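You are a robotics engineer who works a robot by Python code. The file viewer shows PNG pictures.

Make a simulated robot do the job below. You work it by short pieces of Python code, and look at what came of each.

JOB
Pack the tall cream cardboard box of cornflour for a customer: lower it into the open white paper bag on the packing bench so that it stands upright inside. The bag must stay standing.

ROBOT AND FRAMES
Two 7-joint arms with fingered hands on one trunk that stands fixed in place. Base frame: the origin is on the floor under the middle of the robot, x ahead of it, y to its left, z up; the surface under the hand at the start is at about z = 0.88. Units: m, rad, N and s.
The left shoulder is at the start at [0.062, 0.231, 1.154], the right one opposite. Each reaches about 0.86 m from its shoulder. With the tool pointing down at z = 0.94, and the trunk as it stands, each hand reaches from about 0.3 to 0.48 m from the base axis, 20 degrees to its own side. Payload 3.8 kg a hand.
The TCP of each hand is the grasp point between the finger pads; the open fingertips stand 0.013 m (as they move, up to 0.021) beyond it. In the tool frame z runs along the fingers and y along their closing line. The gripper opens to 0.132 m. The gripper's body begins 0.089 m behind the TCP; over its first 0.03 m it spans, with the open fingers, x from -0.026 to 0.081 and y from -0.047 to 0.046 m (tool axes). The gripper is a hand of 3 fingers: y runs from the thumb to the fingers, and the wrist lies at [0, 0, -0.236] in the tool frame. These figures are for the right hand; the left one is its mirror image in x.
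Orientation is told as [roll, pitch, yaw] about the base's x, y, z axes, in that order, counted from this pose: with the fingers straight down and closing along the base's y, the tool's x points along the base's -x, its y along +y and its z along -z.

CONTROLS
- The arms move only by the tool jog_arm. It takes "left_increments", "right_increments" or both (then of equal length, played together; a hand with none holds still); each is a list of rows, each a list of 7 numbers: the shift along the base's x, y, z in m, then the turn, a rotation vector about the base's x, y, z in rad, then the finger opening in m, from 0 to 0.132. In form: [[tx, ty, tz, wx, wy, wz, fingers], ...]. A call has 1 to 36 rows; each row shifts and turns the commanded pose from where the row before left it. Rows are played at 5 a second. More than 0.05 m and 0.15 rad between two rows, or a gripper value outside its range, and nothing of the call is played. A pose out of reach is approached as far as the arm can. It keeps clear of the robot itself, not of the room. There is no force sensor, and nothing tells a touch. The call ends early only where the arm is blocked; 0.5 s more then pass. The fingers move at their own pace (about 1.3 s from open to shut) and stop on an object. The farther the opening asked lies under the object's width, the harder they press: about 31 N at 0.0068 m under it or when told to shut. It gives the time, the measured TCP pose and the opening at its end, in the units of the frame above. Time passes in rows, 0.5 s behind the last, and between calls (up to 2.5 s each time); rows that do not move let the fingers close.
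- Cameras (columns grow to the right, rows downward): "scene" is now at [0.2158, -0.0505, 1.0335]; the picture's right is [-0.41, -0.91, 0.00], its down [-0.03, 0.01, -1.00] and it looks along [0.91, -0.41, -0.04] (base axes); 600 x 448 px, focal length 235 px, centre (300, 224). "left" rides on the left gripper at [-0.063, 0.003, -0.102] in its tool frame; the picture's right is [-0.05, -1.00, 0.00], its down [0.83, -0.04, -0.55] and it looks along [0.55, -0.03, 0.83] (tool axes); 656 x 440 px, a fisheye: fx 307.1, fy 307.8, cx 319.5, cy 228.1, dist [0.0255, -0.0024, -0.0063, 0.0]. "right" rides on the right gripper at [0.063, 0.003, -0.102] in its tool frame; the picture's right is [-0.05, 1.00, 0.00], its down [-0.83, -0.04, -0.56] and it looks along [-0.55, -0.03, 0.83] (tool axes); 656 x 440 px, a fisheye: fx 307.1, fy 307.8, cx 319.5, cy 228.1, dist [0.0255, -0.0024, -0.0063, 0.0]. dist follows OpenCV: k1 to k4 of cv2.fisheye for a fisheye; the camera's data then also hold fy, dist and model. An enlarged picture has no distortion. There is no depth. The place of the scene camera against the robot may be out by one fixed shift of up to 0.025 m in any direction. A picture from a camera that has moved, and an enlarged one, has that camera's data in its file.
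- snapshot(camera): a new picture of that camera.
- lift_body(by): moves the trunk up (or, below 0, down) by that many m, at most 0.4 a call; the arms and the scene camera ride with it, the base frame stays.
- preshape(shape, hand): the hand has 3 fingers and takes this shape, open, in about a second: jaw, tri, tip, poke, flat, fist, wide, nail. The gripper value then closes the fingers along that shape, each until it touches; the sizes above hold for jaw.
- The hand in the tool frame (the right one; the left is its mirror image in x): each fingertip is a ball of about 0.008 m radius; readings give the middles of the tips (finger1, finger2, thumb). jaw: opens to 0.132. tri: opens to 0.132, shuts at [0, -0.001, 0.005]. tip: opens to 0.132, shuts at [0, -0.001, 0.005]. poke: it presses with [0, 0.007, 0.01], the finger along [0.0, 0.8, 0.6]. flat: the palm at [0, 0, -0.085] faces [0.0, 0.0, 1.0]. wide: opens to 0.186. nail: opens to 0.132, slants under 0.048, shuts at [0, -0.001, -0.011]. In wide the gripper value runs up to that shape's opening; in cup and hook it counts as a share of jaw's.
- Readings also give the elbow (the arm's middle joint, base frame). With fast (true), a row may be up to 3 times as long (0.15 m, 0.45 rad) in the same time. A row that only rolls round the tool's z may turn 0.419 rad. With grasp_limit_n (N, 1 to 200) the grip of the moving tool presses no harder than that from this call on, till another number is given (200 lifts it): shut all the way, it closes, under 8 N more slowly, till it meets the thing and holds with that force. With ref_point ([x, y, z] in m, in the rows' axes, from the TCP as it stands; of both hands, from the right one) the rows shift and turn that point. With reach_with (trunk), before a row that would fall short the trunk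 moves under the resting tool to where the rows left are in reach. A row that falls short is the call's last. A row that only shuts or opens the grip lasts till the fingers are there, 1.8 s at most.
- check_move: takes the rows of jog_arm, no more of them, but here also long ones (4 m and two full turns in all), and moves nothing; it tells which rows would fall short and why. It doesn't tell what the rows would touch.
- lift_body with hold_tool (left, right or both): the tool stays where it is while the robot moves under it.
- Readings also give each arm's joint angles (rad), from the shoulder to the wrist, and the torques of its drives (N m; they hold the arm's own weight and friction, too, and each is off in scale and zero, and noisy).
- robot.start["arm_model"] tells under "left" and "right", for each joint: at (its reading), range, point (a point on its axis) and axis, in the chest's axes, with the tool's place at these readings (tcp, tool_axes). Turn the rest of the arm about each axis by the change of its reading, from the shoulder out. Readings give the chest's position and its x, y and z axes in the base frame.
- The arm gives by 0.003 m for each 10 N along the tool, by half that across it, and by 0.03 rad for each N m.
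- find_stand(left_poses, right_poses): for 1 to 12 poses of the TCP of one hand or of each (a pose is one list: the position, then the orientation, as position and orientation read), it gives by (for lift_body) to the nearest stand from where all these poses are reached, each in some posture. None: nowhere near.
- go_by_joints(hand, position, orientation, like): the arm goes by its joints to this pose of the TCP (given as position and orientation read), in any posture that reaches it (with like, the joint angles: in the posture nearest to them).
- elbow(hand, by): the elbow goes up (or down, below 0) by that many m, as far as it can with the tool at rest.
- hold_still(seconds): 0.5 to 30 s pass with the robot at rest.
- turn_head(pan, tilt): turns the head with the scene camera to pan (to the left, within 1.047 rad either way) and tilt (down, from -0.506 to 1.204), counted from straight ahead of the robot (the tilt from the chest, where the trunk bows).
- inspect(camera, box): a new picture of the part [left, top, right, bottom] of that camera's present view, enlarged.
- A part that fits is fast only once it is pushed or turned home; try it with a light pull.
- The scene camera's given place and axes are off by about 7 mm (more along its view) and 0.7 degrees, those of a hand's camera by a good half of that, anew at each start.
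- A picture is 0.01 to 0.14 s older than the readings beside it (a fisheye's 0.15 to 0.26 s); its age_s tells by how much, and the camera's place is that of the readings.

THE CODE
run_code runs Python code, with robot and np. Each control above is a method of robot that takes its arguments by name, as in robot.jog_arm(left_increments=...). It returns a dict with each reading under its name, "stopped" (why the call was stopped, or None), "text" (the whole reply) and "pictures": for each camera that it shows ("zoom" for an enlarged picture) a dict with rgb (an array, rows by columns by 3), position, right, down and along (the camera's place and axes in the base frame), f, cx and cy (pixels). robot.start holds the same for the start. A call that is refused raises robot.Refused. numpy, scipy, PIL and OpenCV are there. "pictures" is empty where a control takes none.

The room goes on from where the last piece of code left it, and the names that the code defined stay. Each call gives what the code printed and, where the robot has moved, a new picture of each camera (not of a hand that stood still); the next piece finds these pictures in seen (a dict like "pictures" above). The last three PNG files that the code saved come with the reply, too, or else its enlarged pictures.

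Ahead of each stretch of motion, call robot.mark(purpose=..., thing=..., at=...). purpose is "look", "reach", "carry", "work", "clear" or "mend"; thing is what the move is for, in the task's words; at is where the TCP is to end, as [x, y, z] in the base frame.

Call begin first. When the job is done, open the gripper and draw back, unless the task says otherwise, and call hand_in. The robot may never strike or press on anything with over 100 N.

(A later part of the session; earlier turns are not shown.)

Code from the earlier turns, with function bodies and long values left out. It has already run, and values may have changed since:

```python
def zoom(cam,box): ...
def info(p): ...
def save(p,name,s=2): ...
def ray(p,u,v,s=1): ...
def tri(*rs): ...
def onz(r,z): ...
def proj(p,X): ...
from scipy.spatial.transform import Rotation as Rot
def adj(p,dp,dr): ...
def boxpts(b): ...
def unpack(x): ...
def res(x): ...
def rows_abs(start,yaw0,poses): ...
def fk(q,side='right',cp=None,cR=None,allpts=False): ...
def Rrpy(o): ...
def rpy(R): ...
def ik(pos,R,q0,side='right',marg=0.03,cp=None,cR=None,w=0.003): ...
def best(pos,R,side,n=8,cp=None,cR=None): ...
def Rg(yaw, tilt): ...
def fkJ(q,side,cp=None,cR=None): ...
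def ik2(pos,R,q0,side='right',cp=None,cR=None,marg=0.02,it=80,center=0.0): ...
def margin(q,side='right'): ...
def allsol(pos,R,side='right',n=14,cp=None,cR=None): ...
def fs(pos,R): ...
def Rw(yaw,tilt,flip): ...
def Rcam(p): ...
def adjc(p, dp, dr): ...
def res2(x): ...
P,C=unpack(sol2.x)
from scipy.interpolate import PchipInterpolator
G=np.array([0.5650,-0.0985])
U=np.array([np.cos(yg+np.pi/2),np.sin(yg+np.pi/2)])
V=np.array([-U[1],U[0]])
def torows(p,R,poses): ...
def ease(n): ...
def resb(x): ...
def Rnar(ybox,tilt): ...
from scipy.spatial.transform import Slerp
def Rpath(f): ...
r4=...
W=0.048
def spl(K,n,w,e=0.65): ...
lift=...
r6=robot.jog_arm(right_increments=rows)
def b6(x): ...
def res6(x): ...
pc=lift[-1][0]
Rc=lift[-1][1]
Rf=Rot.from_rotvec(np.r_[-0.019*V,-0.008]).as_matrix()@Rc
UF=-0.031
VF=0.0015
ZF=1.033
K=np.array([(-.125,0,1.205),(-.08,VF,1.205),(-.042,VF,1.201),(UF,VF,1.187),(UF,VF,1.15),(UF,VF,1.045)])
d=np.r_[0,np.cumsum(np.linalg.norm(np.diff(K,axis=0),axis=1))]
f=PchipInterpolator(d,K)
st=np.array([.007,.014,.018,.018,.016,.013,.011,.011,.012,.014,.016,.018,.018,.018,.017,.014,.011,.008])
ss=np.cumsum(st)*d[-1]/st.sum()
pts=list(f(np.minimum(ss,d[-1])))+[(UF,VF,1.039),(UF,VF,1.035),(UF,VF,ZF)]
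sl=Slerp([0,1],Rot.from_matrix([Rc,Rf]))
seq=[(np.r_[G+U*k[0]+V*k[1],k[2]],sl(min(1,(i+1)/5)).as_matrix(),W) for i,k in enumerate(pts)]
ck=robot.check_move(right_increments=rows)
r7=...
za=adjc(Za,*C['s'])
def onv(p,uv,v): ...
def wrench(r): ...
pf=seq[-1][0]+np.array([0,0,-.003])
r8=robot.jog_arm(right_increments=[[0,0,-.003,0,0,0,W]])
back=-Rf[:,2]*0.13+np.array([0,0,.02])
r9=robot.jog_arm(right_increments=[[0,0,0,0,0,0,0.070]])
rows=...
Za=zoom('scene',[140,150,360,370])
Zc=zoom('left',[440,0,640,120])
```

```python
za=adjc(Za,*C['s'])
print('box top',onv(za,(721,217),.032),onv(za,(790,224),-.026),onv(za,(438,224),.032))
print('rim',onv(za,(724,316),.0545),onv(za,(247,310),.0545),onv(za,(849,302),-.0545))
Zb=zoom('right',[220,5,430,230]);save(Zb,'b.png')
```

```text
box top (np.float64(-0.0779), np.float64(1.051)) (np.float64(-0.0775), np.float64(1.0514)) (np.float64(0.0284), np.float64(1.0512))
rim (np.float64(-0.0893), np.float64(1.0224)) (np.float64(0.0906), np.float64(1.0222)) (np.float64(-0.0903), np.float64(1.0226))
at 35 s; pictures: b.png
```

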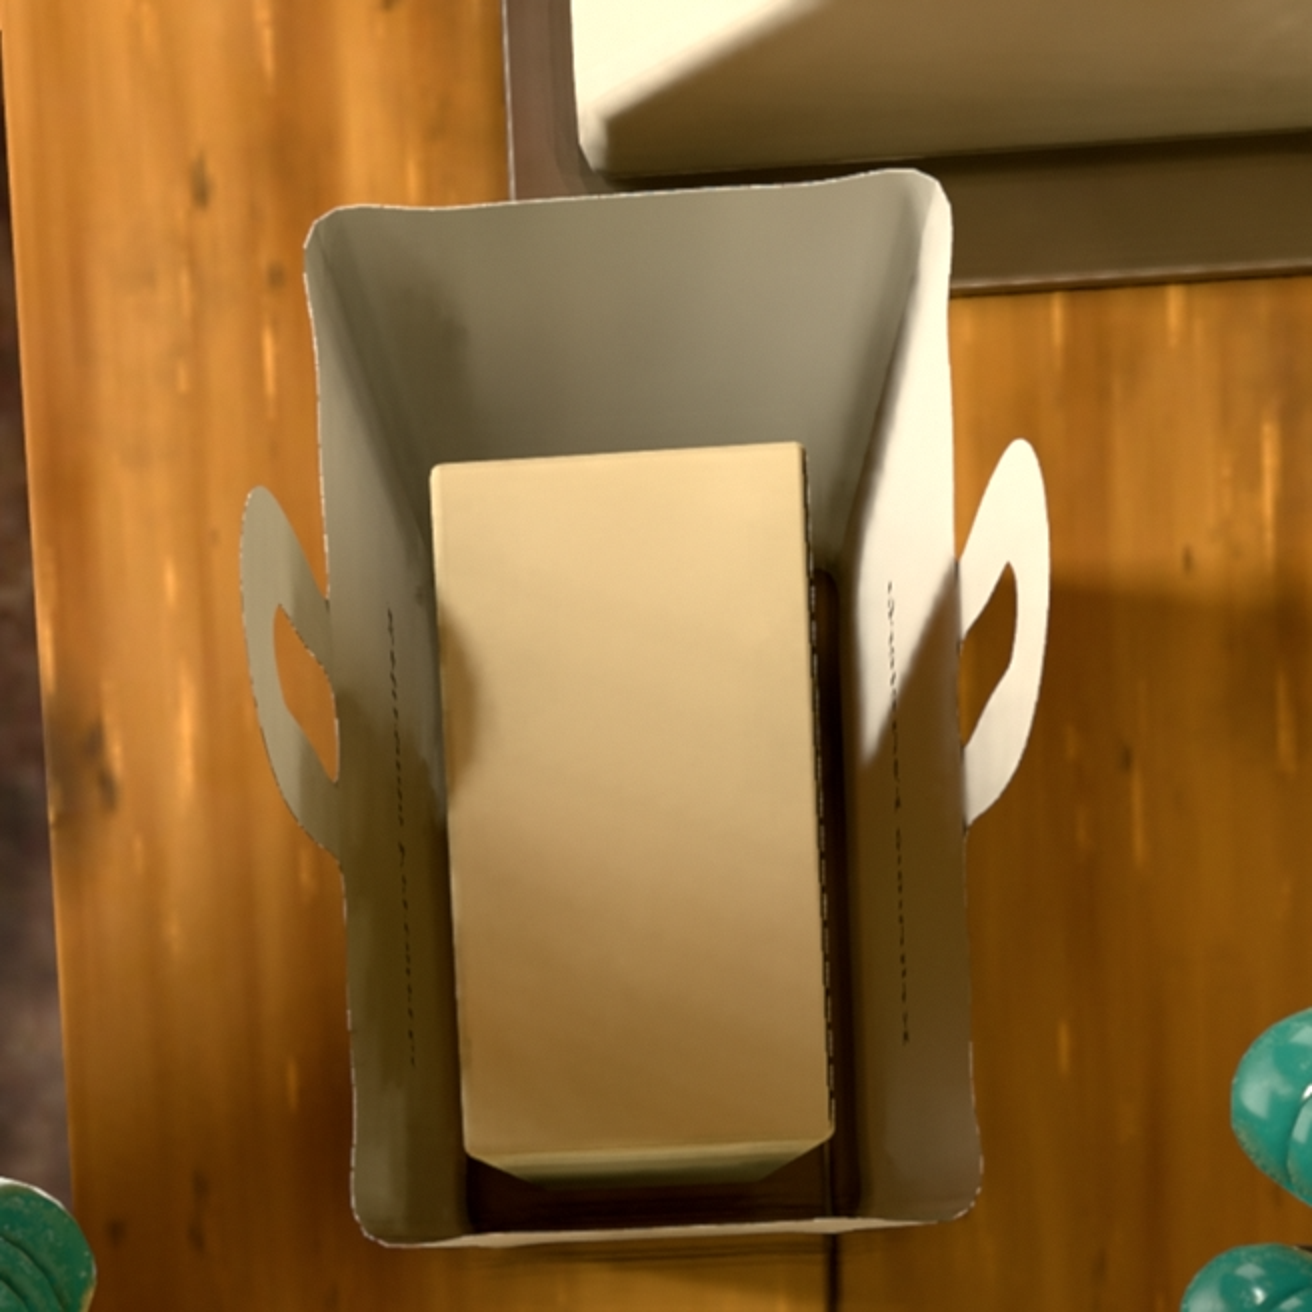

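Request:
hand_in()

```text
Handed in.
```

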